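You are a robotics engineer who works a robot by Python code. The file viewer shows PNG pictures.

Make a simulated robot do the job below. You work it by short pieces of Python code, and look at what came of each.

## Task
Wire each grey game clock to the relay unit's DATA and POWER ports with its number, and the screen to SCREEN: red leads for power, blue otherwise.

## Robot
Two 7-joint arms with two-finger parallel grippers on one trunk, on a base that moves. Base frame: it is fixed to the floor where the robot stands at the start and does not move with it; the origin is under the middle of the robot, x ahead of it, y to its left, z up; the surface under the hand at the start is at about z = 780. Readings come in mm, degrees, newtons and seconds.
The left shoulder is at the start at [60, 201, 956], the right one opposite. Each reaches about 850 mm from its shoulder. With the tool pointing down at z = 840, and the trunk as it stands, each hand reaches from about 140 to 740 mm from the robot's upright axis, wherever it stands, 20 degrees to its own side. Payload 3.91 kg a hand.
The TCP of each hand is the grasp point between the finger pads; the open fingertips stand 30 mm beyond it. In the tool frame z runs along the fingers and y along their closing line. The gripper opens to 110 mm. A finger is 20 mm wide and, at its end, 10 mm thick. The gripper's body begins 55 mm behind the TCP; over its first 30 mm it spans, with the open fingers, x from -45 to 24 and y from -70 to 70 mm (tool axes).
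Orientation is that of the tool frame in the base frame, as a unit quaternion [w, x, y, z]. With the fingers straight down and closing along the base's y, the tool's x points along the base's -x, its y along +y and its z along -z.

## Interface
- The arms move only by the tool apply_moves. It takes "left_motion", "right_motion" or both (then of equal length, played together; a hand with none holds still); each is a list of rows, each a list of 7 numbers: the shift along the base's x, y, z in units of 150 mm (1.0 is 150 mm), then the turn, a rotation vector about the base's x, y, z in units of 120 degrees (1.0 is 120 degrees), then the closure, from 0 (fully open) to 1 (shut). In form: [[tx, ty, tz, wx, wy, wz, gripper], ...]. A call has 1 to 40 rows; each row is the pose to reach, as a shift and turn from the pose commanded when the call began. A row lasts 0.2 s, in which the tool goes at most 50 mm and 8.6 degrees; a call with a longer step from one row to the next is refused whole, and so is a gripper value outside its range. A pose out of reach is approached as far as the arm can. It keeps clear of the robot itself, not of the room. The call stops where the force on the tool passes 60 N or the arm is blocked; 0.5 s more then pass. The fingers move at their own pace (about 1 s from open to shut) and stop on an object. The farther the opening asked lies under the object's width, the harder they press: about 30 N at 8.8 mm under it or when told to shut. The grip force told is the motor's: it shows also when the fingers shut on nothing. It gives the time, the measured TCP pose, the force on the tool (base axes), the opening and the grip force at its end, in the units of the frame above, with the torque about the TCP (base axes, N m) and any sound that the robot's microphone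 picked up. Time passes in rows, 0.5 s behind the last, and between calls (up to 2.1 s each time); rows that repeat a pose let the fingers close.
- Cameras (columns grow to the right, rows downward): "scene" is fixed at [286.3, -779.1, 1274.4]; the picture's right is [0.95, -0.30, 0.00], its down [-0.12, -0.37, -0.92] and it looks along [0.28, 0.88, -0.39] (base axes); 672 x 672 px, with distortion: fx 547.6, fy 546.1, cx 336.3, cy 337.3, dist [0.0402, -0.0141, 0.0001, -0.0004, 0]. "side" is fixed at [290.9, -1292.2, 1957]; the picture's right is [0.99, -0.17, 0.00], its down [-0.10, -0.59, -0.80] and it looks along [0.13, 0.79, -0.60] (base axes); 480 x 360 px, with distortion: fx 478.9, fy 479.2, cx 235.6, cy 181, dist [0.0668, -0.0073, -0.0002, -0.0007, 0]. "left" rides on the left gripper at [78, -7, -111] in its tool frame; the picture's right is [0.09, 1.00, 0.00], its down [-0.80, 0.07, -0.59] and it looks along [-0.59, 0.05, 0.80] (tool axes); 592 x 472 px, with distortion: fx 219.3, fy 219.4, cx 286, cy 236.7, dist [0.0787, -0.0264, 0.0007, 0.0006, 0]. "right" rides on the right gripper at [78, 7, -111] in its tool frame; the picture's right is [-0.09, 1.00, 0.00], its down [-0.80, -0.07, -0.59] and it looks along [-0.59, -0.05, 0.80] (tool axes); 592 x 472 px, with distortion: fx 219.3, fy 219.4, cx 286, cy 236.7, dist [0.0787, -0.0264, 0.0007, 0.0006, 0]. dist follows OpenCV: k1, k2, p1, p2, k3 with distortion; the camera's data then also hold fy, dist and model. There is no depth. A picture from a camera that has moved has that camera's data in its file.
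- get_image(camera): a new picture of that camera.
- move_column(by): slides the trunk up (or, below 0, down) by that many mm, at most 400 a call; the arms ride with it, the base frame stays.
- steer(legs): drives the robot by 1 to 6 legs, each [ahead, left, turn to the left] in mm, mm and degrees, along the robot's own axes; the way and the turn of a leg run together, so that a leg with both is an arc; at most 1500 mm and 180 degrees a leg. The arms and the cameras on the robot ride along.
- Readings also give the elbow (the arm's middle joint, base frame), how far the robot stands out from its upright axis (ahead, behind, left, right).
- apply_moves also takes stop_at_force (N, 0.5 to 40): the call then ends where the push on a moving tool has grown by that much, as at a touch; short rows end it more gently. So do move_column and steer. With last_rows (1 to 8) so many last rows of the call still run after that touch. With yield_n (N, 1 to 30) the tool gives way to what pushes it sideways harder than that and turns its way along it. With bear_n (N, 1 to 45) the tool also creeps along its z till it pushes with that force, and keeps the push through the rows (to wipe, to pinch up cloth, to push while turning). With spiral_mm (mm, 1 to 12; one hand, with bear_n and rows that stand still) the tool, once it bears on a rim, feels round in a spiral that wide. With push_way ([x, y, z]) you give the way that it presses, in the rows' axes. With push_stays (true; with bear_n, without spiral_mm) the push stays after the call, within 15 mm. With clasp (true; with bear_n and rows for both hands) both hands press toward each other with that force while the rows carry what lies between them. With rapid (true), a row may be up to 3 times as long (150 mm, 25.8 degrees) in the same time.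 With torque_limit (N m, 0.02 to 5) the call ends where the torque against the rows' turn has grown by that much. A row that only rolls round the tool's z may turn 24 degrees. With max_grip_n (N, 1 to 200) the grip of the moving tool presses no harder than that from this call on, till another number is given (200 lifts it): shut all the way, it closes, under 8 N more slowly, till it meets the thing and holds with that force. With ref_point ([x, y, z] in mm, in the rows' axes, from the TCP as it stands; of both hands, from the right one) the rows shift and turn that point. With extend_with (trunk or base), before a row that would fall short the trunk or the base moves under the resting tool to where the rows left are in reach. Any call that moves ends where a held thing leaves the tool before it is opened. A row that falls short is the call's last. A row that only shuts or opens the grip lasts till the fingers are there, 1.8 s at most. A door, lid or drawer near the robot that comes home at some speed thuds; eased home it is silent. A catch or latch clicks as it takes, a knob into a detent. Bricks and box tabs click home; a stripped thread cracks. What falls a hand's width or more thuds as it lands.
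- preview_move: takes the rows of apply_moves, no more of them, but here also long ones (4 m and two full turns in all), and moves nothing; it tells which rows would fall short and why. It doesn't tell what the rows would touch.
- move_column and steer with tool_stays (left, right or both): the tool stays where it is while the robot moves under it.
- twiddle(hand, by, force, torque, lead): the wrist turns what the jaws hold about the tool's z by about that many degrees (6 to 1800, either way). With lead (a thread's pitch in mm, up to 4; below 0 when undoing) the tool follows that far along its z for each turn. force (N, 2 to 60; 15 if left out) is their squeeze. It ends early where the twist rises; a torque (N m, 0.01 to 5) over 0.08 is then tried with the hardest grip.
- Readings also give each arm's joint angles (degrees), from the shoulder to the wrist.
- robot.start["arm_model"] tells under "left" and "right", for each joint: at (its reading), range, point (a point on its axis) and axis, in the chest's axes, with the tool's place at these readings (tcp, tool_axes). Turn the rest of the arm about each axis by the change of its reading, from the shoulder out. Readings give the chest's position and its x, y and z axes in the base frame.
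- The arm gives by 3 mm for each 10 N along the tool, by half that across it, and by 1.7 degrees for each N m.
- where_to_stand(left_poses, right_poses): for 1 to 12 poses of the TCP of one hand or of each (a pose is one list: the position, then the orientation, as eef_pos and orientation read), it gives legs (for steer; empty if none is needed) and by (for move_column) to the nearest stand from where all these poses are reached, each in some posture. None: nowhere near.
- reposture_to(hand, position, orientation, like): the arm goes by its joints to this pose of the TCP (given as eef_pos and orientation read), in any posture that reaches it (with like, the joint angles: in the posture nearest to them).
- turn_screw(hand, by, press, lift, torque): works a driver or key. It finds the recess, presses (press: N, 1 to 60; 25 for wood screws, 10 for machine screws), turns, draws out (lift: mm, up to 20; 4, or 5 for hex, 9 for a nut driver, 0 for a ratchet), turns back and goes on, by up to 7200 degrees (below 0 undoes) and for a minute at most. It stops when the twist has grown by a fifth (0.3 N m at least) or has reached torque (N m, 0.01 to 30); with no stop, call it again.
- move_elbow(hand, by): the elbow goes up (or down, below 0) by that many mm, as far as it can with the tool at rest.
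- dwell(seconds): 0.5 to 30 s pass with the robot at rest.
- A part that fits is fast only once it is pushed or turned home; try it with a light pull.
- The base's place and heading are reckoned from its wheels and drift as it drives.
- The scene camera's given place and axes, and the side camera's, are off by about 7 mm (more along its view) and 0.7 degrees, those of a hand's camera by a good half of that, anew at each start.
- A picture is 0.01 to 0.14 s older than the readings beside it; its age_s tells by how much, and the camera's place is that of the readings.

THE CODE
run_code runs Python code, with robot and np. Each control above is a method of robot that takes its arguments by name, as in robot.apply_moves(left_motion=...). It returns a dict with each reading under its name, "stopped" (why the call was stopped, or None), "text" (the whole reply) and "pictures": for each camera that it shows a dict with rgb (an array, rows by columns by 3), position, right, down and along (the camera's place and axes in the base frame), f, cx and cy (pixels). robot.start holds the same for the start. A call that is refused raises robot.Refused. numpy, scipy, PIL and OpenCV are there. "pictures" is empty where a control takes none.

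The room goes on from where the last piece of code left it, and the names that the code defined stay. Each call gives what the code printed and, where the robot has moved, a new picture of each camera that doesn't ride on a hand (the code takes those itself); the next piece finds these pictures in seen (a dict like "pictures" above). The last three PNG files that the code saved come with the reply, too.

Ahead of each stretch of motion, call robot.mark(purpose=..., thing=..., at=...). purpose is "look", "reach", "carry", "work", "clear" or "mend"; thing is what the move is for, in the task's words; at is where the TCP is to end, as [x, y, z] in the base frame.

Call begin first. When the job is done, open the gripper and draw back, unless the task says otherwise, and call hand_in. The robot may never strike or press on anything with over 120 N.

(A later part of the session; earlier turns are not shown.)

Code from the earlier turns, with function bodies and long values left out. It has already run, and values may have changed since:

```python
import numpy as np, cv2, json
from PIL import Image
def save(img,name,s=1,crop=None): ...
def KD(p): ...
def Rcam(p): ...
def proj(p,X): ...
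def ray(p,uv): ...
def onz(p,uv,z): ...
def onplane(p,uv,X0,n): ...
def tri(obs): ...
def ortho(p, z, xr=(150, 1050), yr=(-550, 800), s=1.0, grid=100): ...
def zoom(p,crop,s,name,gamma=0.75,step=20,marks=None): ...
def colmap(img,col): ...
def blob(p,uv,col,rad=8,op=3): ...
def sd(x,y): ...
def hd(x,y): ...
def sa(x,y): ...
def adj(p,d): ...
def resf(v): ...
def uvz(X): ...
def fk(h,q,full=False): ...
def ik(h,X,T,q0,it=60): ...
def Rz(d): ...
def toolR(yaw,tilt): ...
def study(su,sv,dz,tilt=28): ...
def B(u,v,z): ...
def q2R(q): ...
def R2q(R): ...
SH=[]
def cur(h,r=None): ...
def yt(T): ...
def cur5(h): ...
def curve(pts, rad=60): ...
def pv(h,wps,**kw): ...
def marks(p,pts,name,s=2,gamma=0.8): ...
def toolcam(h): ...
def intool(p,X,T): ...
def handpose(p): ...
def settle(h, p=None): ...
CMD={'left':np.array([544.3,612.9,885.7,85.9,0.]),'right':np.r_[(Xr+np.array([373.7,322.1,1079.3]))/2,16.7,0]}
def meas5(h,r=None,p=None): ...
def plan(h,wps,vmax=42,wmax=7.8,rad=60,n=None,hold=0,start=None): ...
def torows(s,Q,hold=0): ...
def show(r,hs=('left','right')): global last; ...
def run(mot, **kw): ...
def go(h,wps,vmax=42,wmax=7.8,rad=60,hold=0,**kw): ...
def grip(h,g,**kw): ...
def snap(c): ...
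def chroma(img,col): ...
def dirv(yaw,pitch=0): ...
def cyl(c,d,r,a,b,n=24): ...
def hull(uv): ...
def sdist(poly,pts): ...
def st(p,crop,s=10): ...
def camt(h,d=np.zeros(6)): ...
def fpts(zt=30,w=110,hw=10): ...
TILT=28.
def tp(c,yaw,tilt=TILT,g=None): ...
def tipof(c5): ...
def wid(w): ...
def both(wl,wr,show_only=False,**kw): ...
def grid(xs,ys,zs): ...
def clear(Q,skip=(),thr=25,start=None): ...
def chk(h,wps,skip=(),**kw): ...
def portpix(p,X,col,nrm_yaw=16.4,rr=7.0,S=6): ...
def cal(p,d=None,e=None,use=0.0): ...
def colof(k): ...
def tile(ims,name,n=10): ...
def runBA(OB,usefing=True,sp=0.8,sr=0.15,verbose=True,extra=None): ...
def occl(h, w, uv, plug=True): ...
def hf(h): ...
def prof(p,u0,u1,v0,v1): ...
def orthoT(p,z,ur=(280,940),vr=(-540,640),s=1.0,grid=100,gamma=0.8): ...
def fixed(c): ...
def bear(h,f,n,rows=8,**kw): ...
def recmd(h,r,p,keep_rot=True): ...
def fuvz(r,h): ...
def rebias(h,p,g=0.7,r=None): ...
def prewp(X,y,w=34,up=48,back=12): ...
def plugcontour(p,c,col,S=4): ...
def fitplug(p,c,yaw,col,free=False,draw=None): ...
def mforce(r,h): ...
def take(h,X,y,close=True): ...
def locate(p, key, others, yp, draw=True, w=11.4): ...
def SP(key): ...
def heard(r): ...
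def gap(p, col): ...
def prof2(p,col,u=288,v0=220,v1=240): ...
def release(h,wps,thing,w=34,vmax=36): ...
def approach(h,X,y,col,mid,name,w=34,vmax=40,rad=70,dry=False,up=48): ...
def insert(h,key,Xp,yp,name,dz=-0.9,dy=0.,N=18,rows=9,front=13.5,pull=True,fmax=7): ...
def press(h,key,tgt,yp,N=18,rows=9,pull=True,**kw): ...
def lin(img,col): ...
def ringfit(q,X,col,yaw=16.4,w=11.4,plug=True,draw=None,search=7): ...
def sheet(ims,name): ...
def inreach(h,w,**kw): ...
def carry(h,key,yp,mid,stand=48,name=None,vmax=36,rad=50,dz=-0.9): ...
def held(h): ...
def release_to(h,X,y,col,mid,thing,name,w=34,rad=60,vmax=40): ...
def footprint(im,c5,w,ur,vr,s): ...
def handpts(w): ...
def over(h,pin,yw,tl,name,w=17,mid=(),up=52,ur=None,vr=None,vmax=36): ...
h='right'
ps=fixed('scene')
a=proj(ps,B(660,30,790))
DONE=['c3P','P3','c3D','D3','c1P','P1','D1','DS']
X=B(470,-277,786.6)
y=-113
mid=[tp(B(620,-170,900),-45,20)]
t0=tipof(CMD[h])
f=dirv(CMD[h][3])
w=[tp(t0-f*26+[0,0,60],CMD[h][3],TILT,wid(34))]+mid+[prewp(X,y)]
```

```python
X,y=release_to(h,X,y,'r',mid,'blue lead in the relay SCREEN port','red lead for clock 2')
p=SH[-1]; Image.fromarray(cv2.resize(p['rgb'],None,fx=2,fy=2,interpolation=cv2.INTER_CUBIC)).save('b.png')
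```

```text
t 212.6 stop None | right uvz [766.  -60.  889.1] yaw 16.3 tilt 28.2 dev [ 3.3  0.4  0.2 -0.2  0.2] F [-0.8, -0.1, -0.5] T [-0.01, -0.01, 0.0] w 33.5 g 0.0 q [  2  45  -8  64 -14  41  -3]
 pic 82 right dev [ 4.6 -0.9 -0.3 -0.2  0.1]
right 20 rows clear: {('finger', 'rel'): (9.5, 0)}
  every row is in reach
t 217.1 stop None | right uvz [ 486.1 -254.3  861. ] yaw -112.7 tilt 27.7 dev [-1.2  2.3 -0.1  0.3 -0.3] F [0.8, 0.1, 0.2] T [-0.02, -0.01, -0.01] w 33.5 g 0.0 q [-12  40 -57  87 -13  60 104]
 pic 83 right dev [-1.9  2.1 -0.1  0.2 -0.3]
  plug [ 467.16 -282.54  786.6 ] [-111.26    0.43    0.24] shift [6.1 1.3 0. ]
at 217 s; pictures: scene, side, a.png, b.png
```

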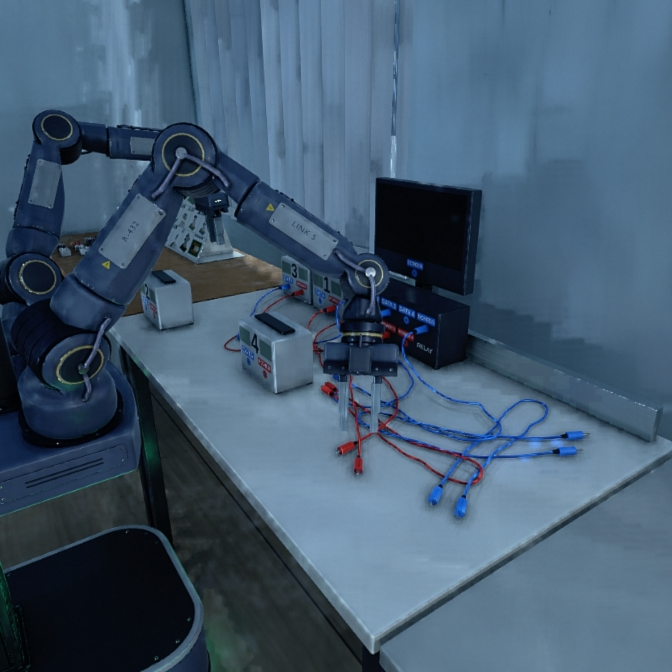

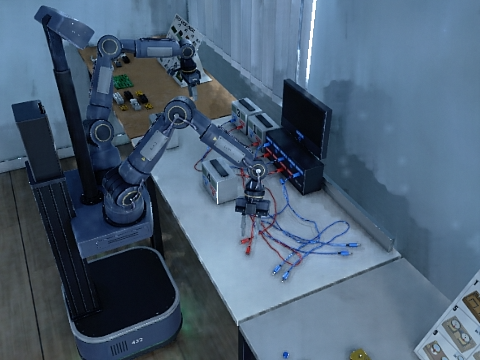

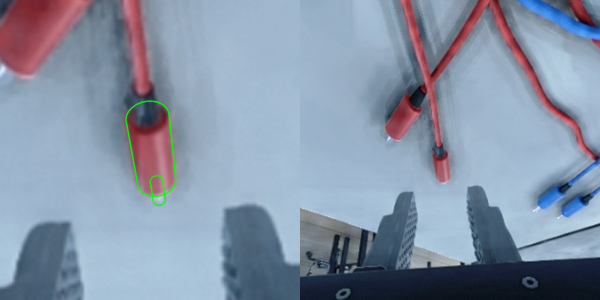

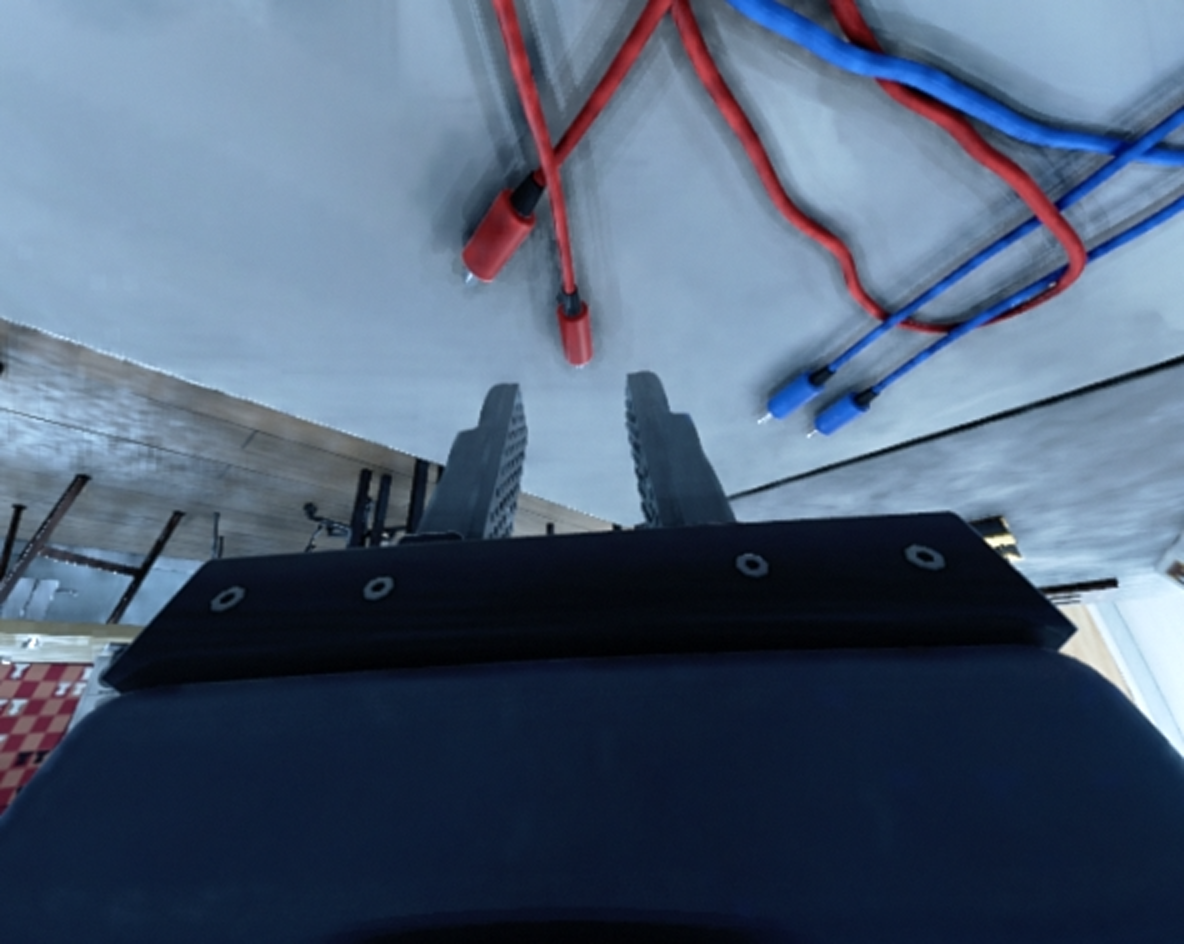

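```python
p=take(h,X,y); print(held(h)); sheet([st(p,(235,150,345,260),6)],'a.png')
ps=fixed('scene'); Image.fromarray(st(ps,(270,260,450,400),6.5)).save('b.png')
pl=snap('left'); Image.fromarray(orthoT(cal(pl,use=1),783,(420,830),(150,640),2.2,grid=50,gamma=0.7)).save('c.png')
```

```text
t 218.8 stop None | right uvz [ 474.7 -270.1  811.6] yaw -111.5 tilt 28.0 dev [-1.4  0.9  0.8 -0.2 -0. ] F [-1.5, -0.3, 3.5] T [-0.01, 0.09, 0.0] w 33.9 g 0.6 q [ -7  45 -55  90 -12  51 103]
  Fz 3.67
t 219.6 stop None | right uvz [ 474.2 -270.4  811.7] yaw -111.3 tilt 28.1 dev [-1.8  0.5 -0.3 -0.   0.1] F [0.1, -0.4, 0.7] T [0.02, 0.01, 0.01] w 11.3 g 30.1 q [ -7  45 -55  90 -12  51 103]
  tip z 785.4946428571429
 pic 84 right dev [-2.3  2.2 -1.1 -0.1 -0. ]
True
 pic 85 left dev [-0.4  0.5  0.4  0.1  0.2]
at 220 s; pictures: scene, side, a.png, b.png, c.png
```

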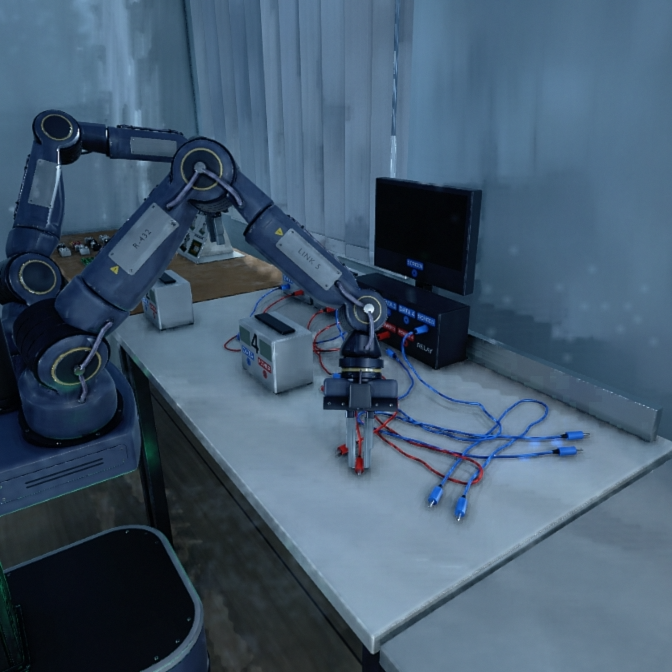

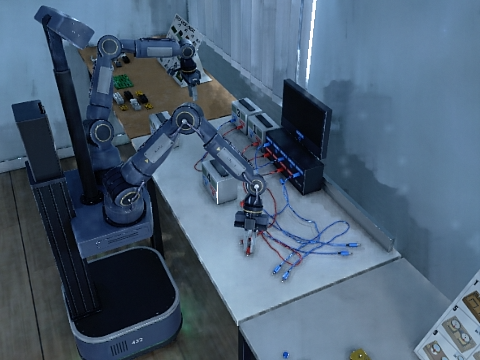

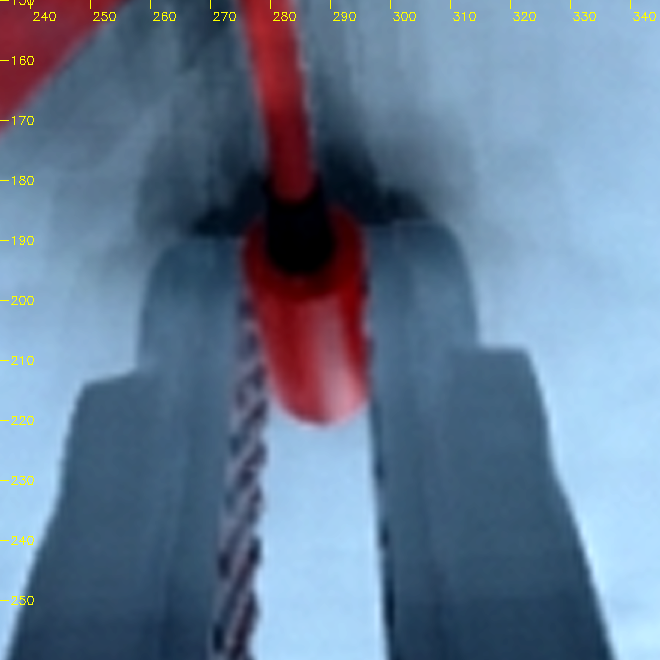

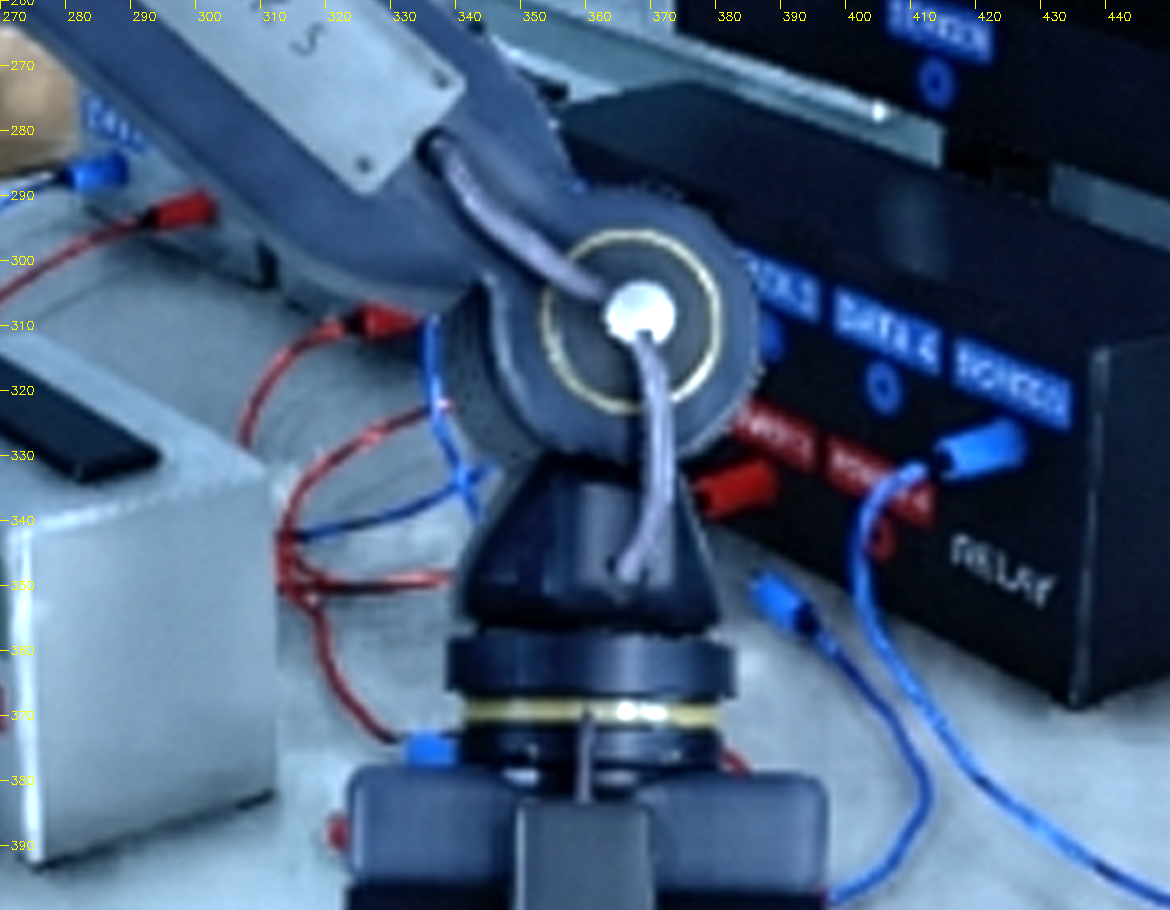

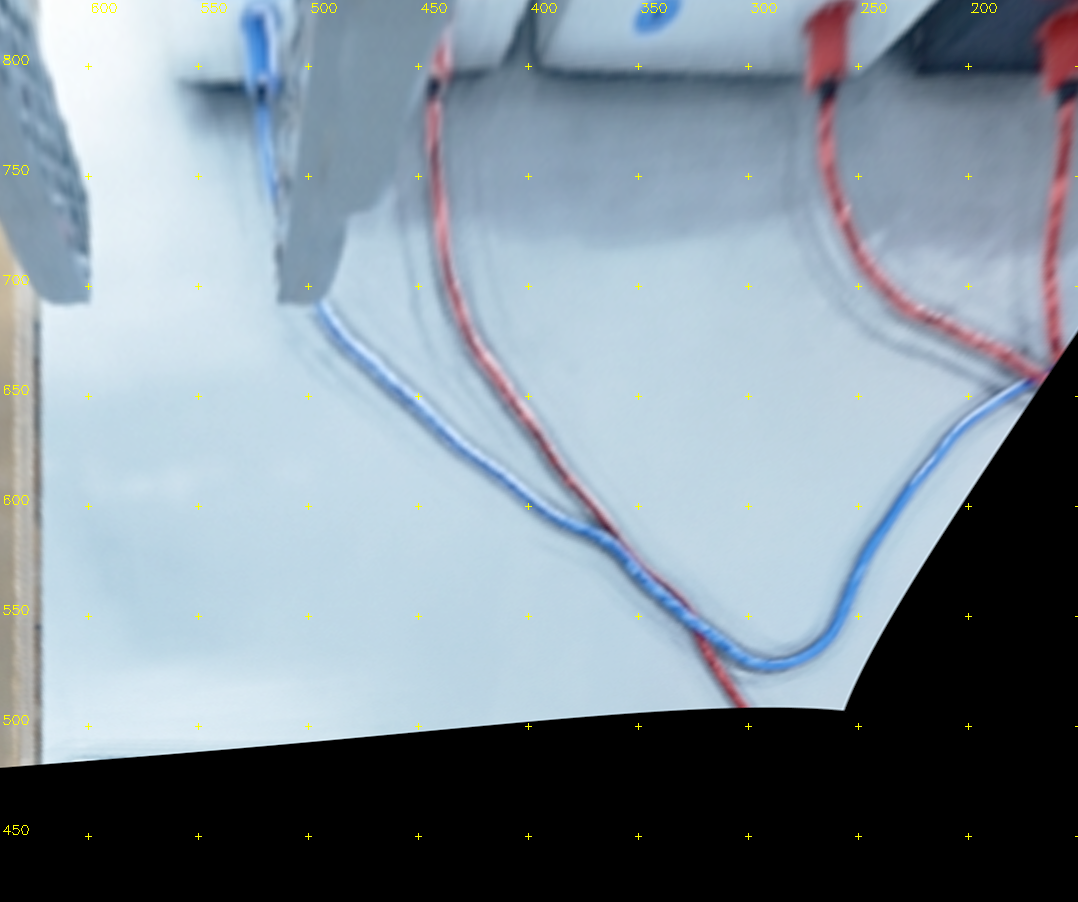

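```python
def rayd(p,px):
    a=onz(p,np.array(px,float),780.); d=a-p['position']; return p['position'],d/np.linalg.norm(d)
def tricurve(p1,c1,p2,c2):
    # for each pixel of c1 (in p1) find the height at which it falls on the polyline c2 (in p2)
    c2=np.array(c2,float); C=np.vstack([np.linspace(a,b,30) for a,b in zip(c2[:-1],c2[1:])]); out=[]
    for px in c1:
        zs=np.arange(779,930,0.5); P=np.array([onz(p1,np.array(px,float),z) for z in zs]); uv=proj(p2,P)
        d=np.linalg.norm(uv[:,None]-C[None],axis=2).min(1); i=d.argmin(); out.append(np.r_[uvz(P[i]),d[i]])
    return np.array(out)
q=cal(SH[79],use=1)
print(tricurve(q,[(470,198),(500,165),(530,128),(560,88),(590,52)],ps,[(378,314),(365,319),(352,327),(341,334),(328,340),(315,342)]).round(1))
print(tricurve(q,[(540,3),(565,28),(590,47)],ps,[(338,303),(336,315),(338,327),(341,333),(345,346),(347,360),(347,372),(343,380),(336,390)]).round(1))
```

```text
[[757.4  59.8 864.5   0. ]
 [728.9  57.6 862.5   0.1]
 [713.5  63.8 853.5   0.2]
 [699.6  69.8 844.5   0.1]
 [692.   86.  830.    0.1]]
[[682.6  66.9 805.    0.1]
 [692.8  87.1 807.5   0.1]
 [699.  103.5 813.5   0.1]]
at 220 s; pictures: none, as the robot has not moved
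```

```python
t0=tipof(CMD[h]); y0=CMD[h][3]
mid=[tp(t0+[0,0,70],y0+8),tp(B(590,-150,935),-45),tp(B(715,40,935),8),tp(B(749,122,905),16.7)]
p=carry(h,'P2',16.7,mid,stand=46,name='red lead for clock 2',rad=45)
Xp,yp=locate(p,'P2',['D2'],16.7)
Image.fromarray(cv2.resize(p['rgb'],None,fx=2,fy=2,interpolation=cv2.INTER_CUBIC)).save('b.png')
```

```text
right 23 rows clear: {('finger', 'table'): (6.6, 0)}
t 225.0 stop None | right uvz [733.8 125.  835.9] yaw 16.6 tilt 27.7 dev [-1.1  2.7  0.7 -0.1 -0.3] F [0.3, -0.8, 0.7] T [0.04, 0.03, -0.01] w 11.2 g 30.1 q [-21  51 -17  76 -21  31  24]
 pic 86 right dev [-1.2  2.   0.8 -0.2 -0.3]
   P2 [289.57 234.55] 1.035 40 0.12
  port [796.61 121.09 809.65] yaw 16.7 +- [4.09 1.11 2.   3.  ] res [-0.  0.  0.  0.] rel to tip [48.38 -1.33  0.9 ]
at 225 s; pictures: scene, side, a.png, b.png
```

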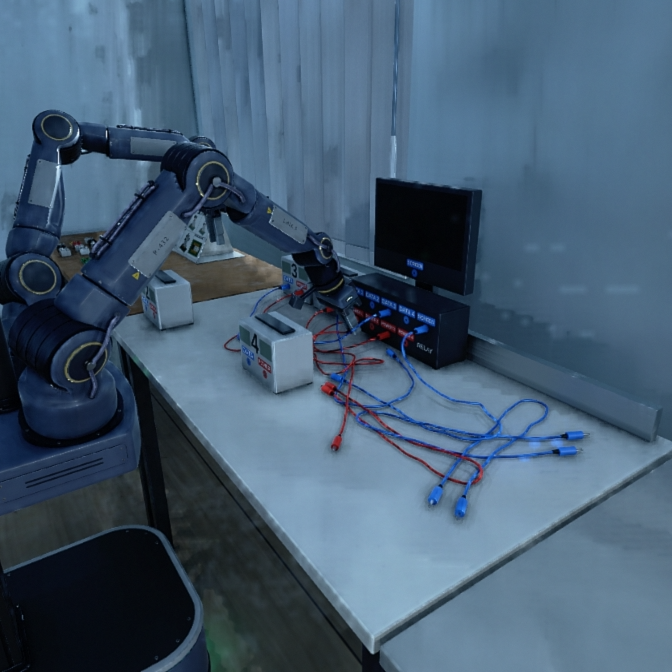

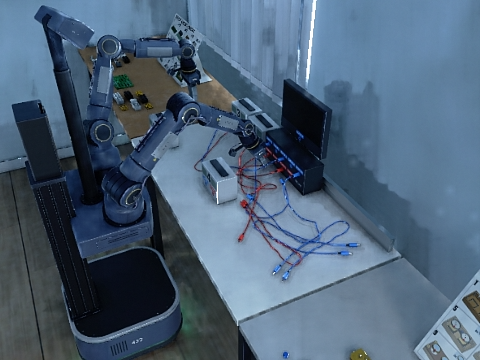

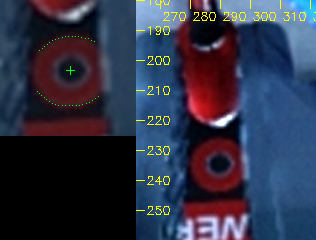

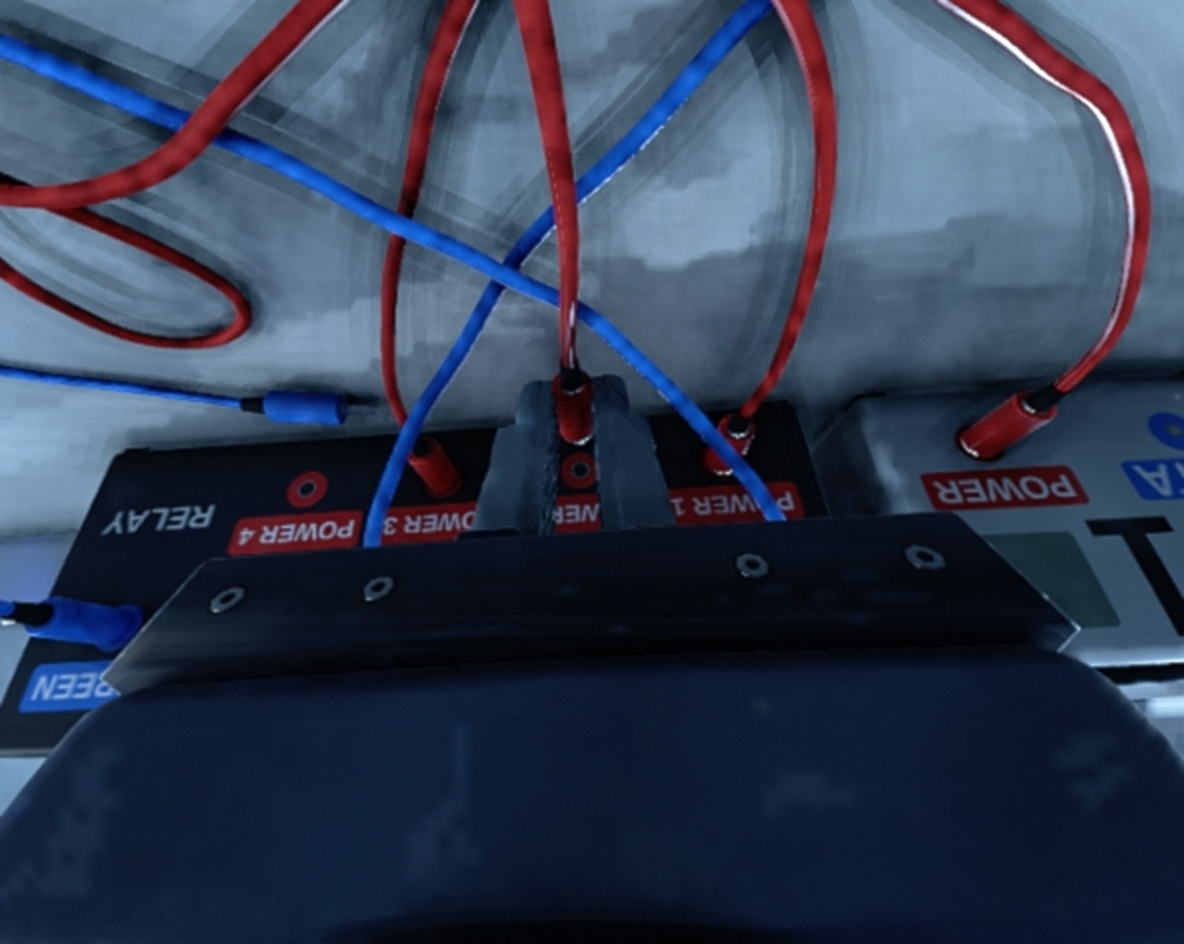

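```python
ok=insert(h,'P2',Xp,16.7,'red lead into relay POWER 2',dz=-0.7,dy=0.4,front=13.3); print(ok)
ps=fixed('scene'); Image.fromarray(st(ps,(290,320,450,470),7)).save('a.png')
Image.fromarray(orthoT(ps,783,(380,900),(-520,320),1.4,grid=50)).save('c.png')
```

```text
t 226.9 stop None | right uvz [763.3 123.6 835.6] yaw 16.6 tilt 27.7 dev [-1.1  2.1  0.2 -0.1 -0.3] F [-1.1, 0.3, 0.4] T [0.01, 0.0, 0.06] w 11.2 g 30.3 q [-18  55 -15  68 -20  34  22]
  lead-in force [-0.5  0.6 -0.1]
t 228.9 stop None | right uvz [771.2 123.5 833.9] yaw 16.6 tilt 26.7 dev [ 6.6  4.2 -1.5 -0.1 -1.3] F [-18.1, -4.2, 4.0] T [-0.06, 0.25, -0.01] w 11.2 g 30.4 q [-17  57 -14  64 -19  38  20]
  # heard: snap
 pic 87 right dev [ 5.7  3.8 -0.6 -0.3 -1.3]
  heard ['heard: snap'] F [-18.5   1.2   4. ] tip to first port place -12.4
t 230.6 stop None | right uvz [771.8 123.1 834.4] yaw 16.6 tilt 28.1 dev [ 3.5  2.9 -1.  -0.1  0.1] F [5.2, 2.5, -1.3] T [0.06, -0.08, -0.02] w 11.2 g 30.1 q [-18  56 -15  66 -20  35  21]
  pull [ 5.   0.7 -1.2] []
 pic 88 right dev [ 2.9  2.7  0.1 -0.1  0. ]
True
at 231 s; pictures: scene, side, b.png, a.png, c.png
```

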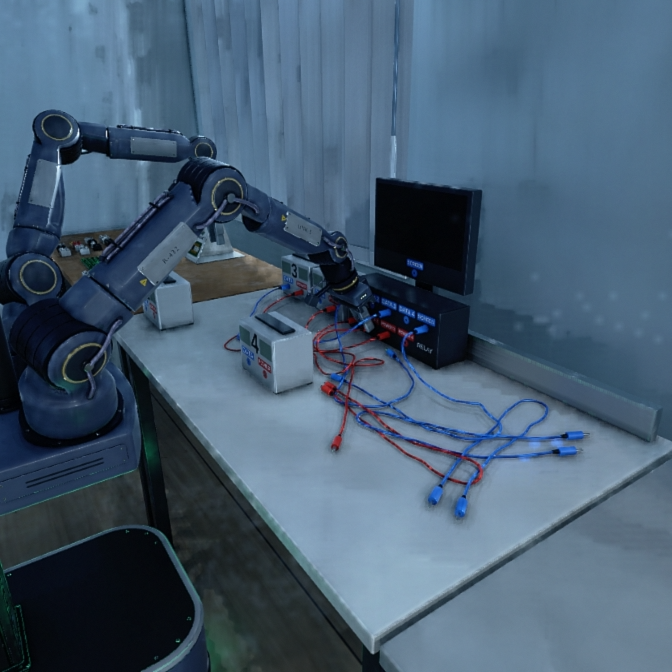

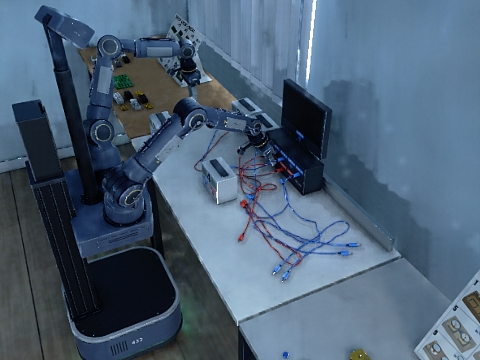

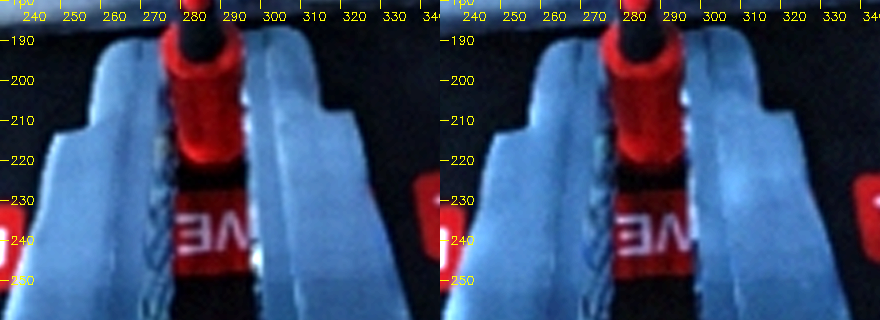

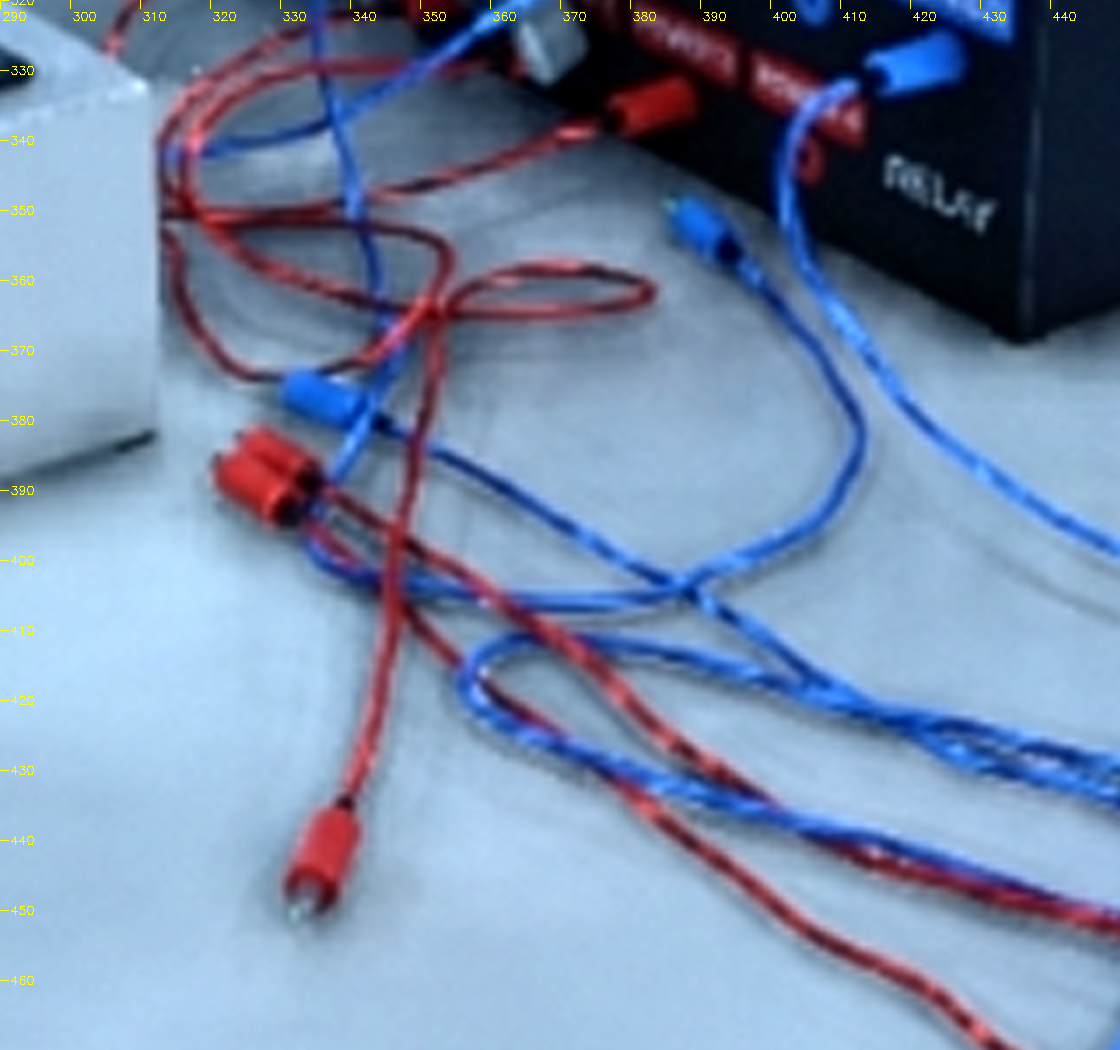

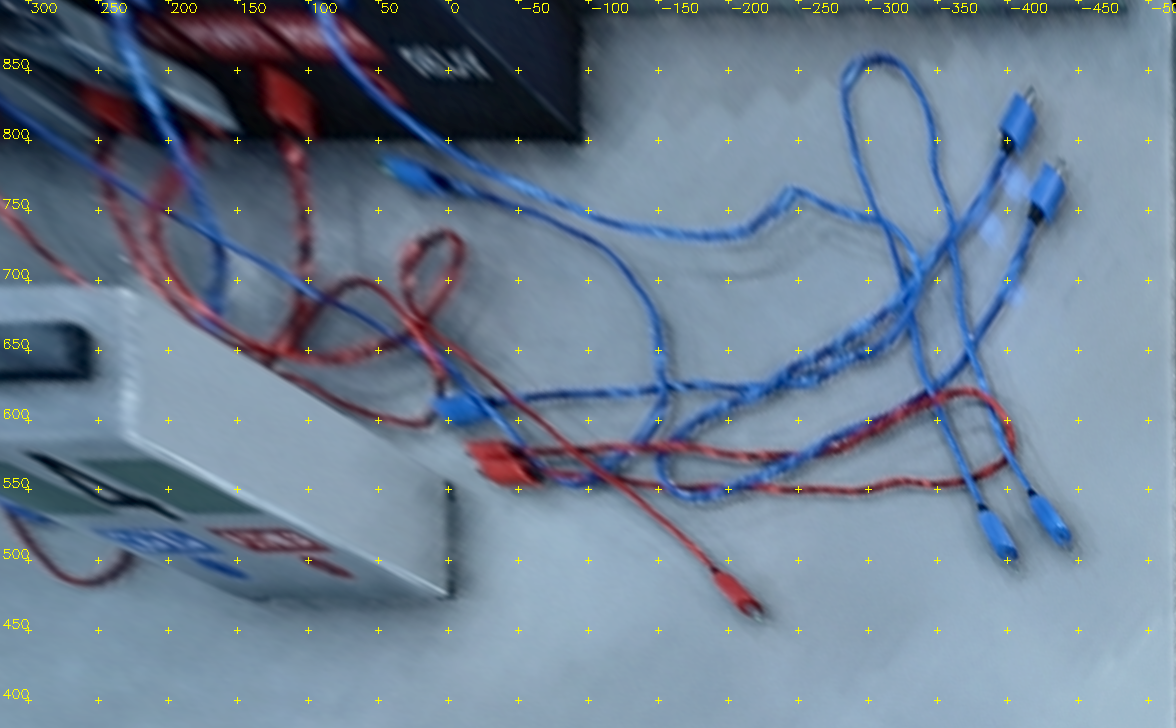

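```python
DONE.append('P2')
XR=B(477,-205,786.6); yR=-112
t0=tipof(CMD[h]); f=dirv(CMD[h][3])
wr=[tp(t0-f*22+[0,0,62],CMD[h][3],TILT,wid(34)),tp(B(720,70,935),5,26),tp(B(600,-120,925),-55,24),prewp(XR,yR)]
print(chk(h,wr,rad=50,vmax=40), inreach(h,wr+[tp(XR,yR)],rad=50,vmax=40))
wl=[tp(B(520,535,965),70,0,wid(90)),tp(B(440,528,935),106.4,0,0.0)]
print(chk('left',wl,rad=50,vmax=40)); both(wl,wr,show_only=True,rad=50,vmax=40)
```

```text
right 20 rows clear: {('finger', 'rel'): (6.9, 0), ('body', 'rel'): (15.6, 0)}
{('finger', 'rel'): (6.9, 0), ('body', 'rel'): (15.6, 0)} True
left 13 rows clear: {}
{}
20 every row is in reach
at 231 s; pictures: scene, side
```

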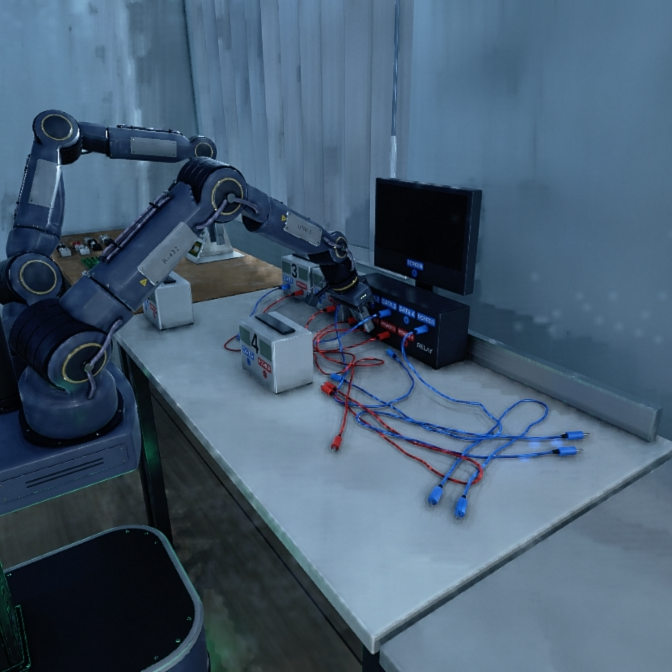

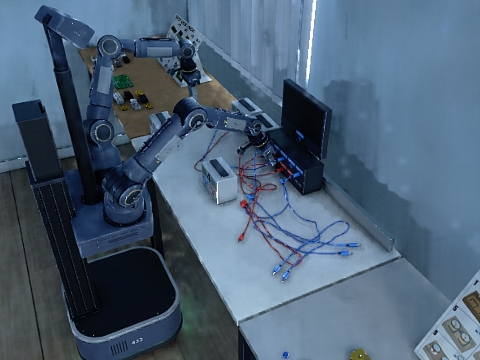

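```python
robot.mark(purpose='clear',thing='red lead in relay POWER 2',at=wr[0][:3])
r=grip(h,wid(32)); p=snap(h); rebias(h,p,0.7); t0=tipof(CMD[h])
wr[0]=tp(t0-f*22+[0,0,62],CMD[h][3],TILT,wid(34))
robot.mark(purpose='reach',thing='red lead for clock 2, and clock 2',at=tp(XR,yR)[:3])
both(wl,wr,rad=50,vmax=40)
p=snap(h); D=[]; o=fitplug(cal(p,use=1),XR,yR,'r',draw=D); print('  plug',uvz(o[0]),np.round(o[1:],2)); XR,yR=o[0],o[1]
sheet(D+[p['rgb']],'a.png')
pl=snap('left'); q=cal(pl,use=1)
im=pl['rgb'].copy(); s_=2; im=cv2.resize(im,None,fx=2,fy=2,interpolation=cv2.INTER_CUBIC)
def drawbox(im,q,c,yaw,z=(780.3,897),s=2,col=(0,255,0)):
    for zz in z:
        P=np.array([B(*(np.array(c)+Rz(yaw)[:2,:2]@[a,b]),zz) for a,b in[(-44.5,-72.5),(44.5,-72.5),(44.5,72.5),(-44.5,72.5),(-44.5,-72.5)]])
        P=np.vstack([np.linspace(a,b,12) for a,b in zip(P[:-1],P[1:])])
        cv2.polylines(im,[((proj(q,P)+0.5)*s-0.5).round().astype(np.int32)],False,col,1,cv2.LINE_AA)
    return im
Image.fromarray(drawbox(im,q,(440,528),0)).save('b.png')
```

```text
t 232.2 stop None | right uvz [771.1 122.5 834.3] yaw 16.7 tilt 27.8 dev [ 3.   2.1 -1.1 -0.  -0.2] F [0.0, -0.2, 0.2] T [-0.01, -0.03, 0.03] w 32.3 g 0.0 q [-18  56 -15  66 -20  36  21]
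 pic 89 right dev [ 3.   2.1  0.6 -0.2 -0.3]
t 237.6 stop None | left uvz [438.5 527.1 964.4] yaw 106.3 tilt 0.2 dev [-1.2 -1.2 -0.6 -0.1  0.2] F [0.5, -0.1, -0.4] T [-0.02, -0.03, -0.04] w 110.1 g 0.0 q [ 13   2  13 108 -22  71  96]
t 237.6 stop None | right uvz [ 493.7 -183.8  861.5] yaw -111.9 tilt 28.0 dev [0.3 0.9 0.4 0.1 0. ] F [0.1, 0.8, 0.0] T [0.02, -0.04, -0.01] w 33.4 g 0.1 q [-23  42 -59  93 -12  61 111]
 pic 90 right dev [-0.4  2.1 -1.5  0.1 -0.2]
  plug [ 472.25 -212.08  786.6 ] [-120.76    0.44    0.81]
 pic 91 left dev [ 0.8  1.2  0.1 -0.2  0.2]
at 238 s; pictures: scene, side, a.png, b.png
```

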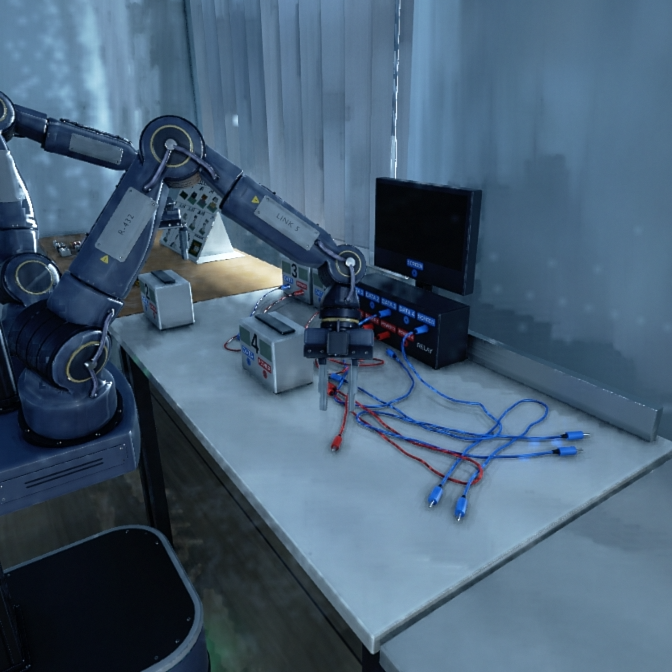

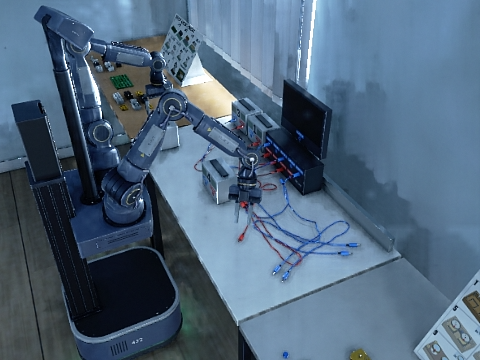

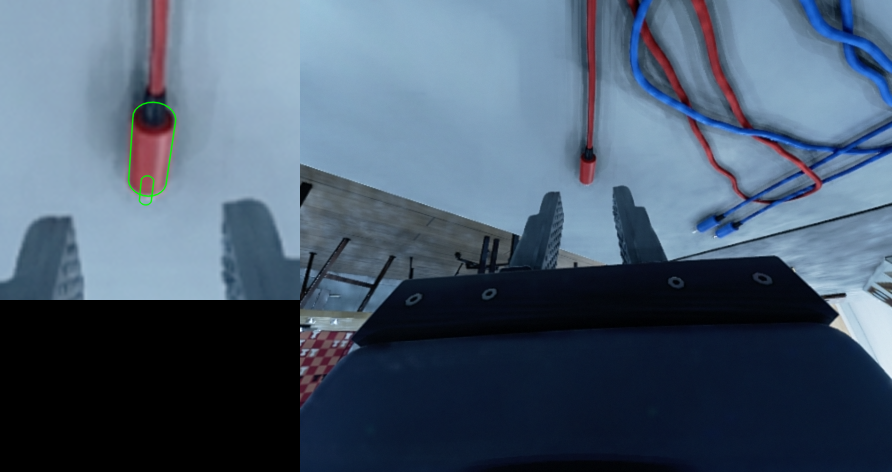

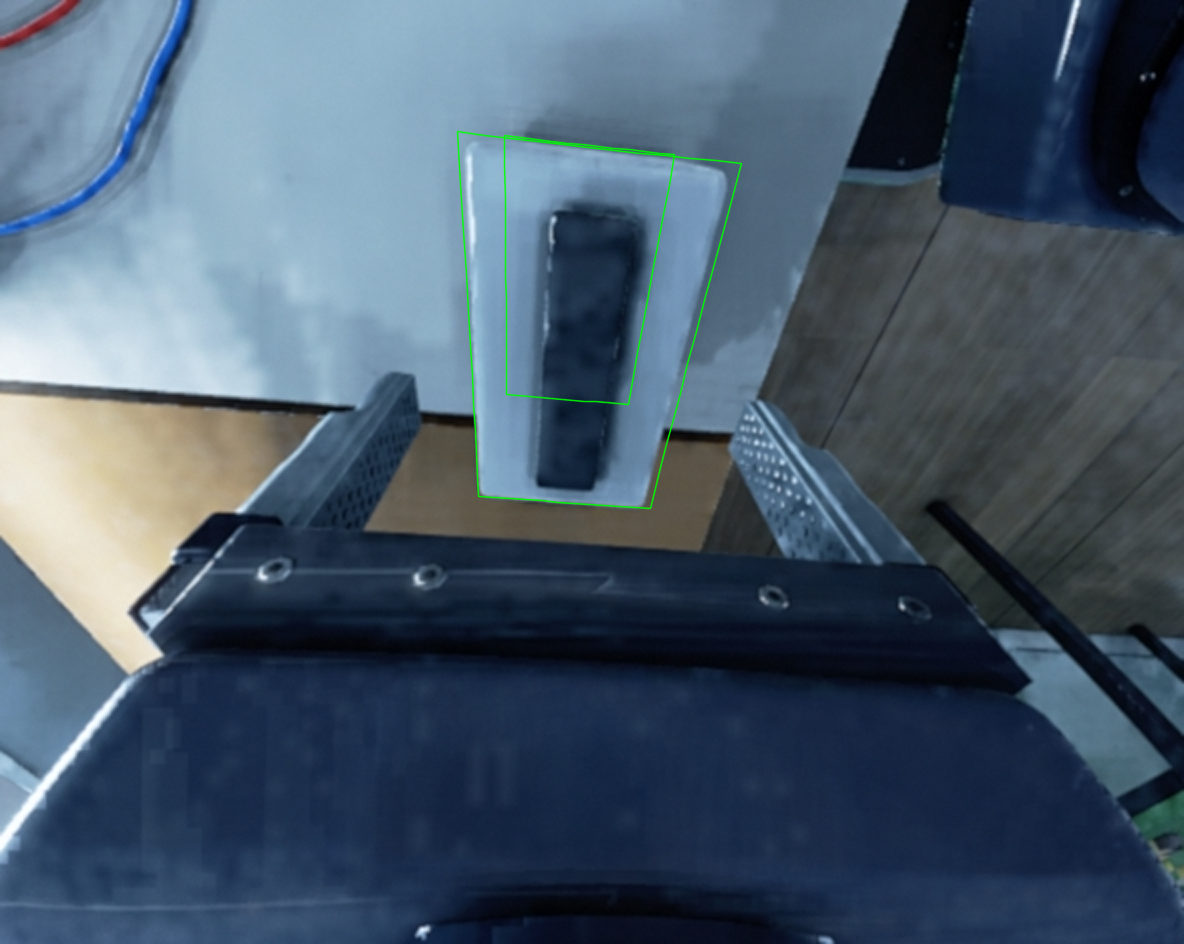

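```python
L='left'
g=list(B(440,528,886))+[106.4,0]
robot.mark(purpose='reach',thing='clock 2',at=g[:3])
go(L,[g+[0.0]],vmax=30)
r=grip(L,1.0)
pl=snap(L); Image.fromarray(pl['rgb']).save('a.png')
```

```text
t 239.1 stop None | left uvz [437.5 527.3 884.1] yaw 106.3 tilt 0.2 dev [-2.2 -1.3 -1.9 -0.1  0.2] F [-0.2, -0.3, -0.1] T [0.06, -0.02, -0.02] w 110.1 g 0.0 q [ 15   9  10 117 -26  56 100]
t 240.2 stop None | left uvz [439.  527.9 885. ] yaw 106.3 tilt 0.2 dev [-0.9 -0.3 -1.  -0.1  0.2] F [2.2, 0.8, 1.4] T [0.02, 0.07, -0.01] w 88.9 g 30.2 q [ 15   9  10 116 -26  56  99]
 pic 92 left dev [-0.2  1.2  1.5 -0.2  0.3]
at 240 s; pictures: scene, side, a.png
```

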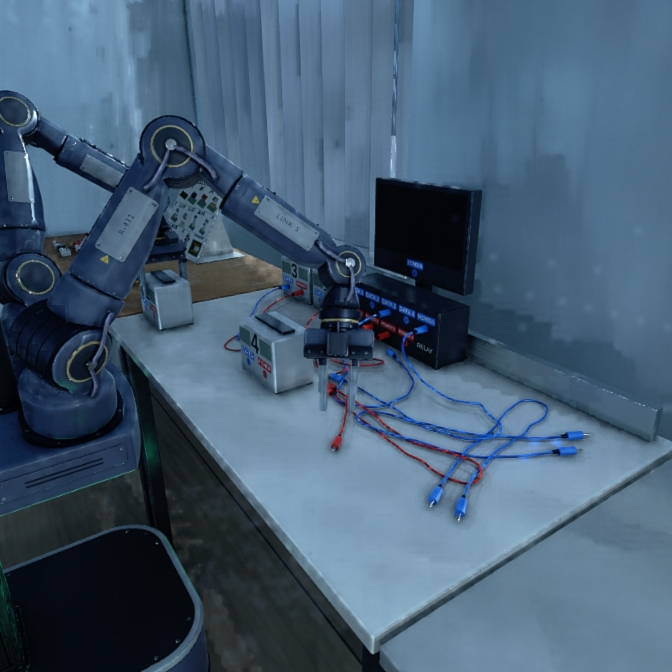

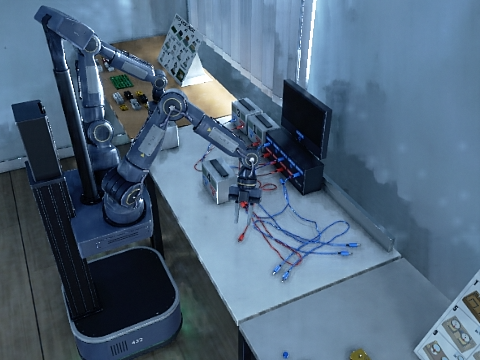

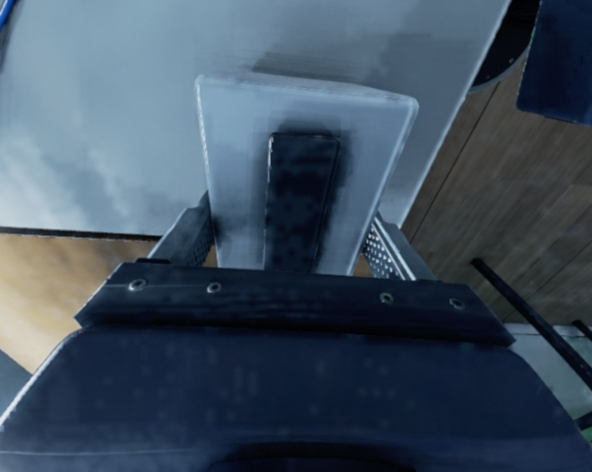

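```python
C2=np.array([598.,530.]); Y2=20.
def P5(u,v,z,yaw,tilt=0,g=None): return list(B(u,v,z))+[yaw,tilt]+([] if g is None else [g])
w=[P5(442,528,903,106.4),P5(*C2,903,106.4+Y2),P5(*C2,887,106.4+Y2)]
print(inreach(L,w,vmax=30,rad=14))
robot.mark(purpose='carry',thing='clock 2',at=w[-1][:3])
r=go(L,w,vmax=30,rad=14,hold=3); print(mforce(r,L))
```

```text
True
t 242.5 stop None | left uvz [596.6 528.1 885.8] yaw 126.7 tilt 0.1 dev [-0.8 -2.2 -1.2  0.3  0.1] F [-0.2, 0.8, -6.2] T [0.01, -0.02, -0.01] w 88.9 g 29.8 q [ 10  32   9  82 -27  67 118]
[-0.22 -0.32 -6.18]
at 243 s; pictures: scene, side
```

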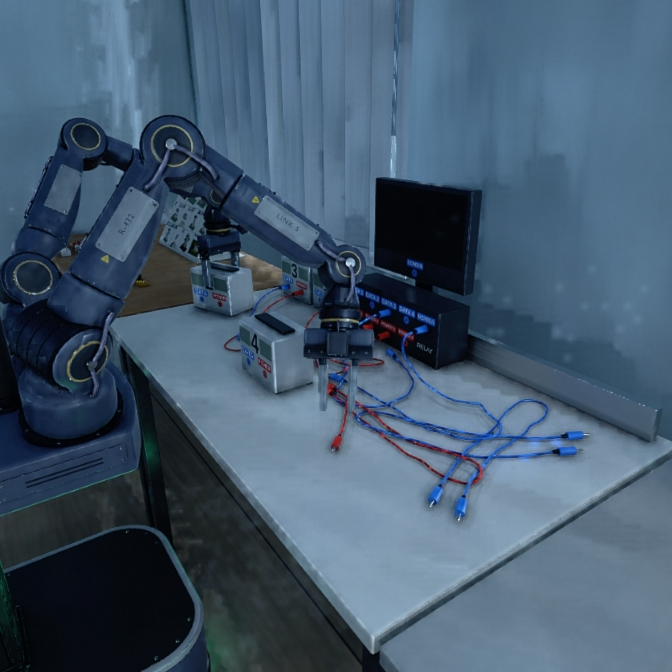

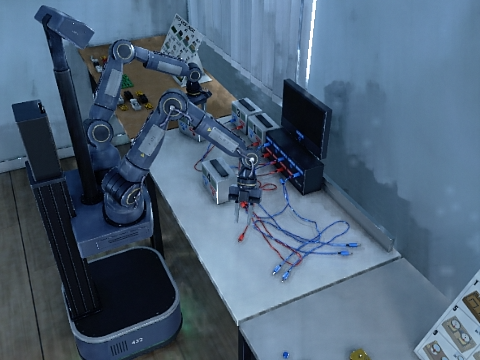

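```python
r=go(L,[P5(*C2,883.3,106.4+Y2)],hold=3); print(mforce(r,L))
```

```text
t 243.4 stop None | left uvz [596.8 527.9 885.5] yaw 126.5 tilt 0.2 dev [-0.5 -2.4  2.2  0.1  0.2] F [0.2, 0.6, 0.8] T [-0.12, 0.1, 0.06] w 88.9 g 30.5 q [ 10  33   9  82 -27  67 118]
[-1.94  0.75  2.11]
at 243 s; pictures: scene, side
```

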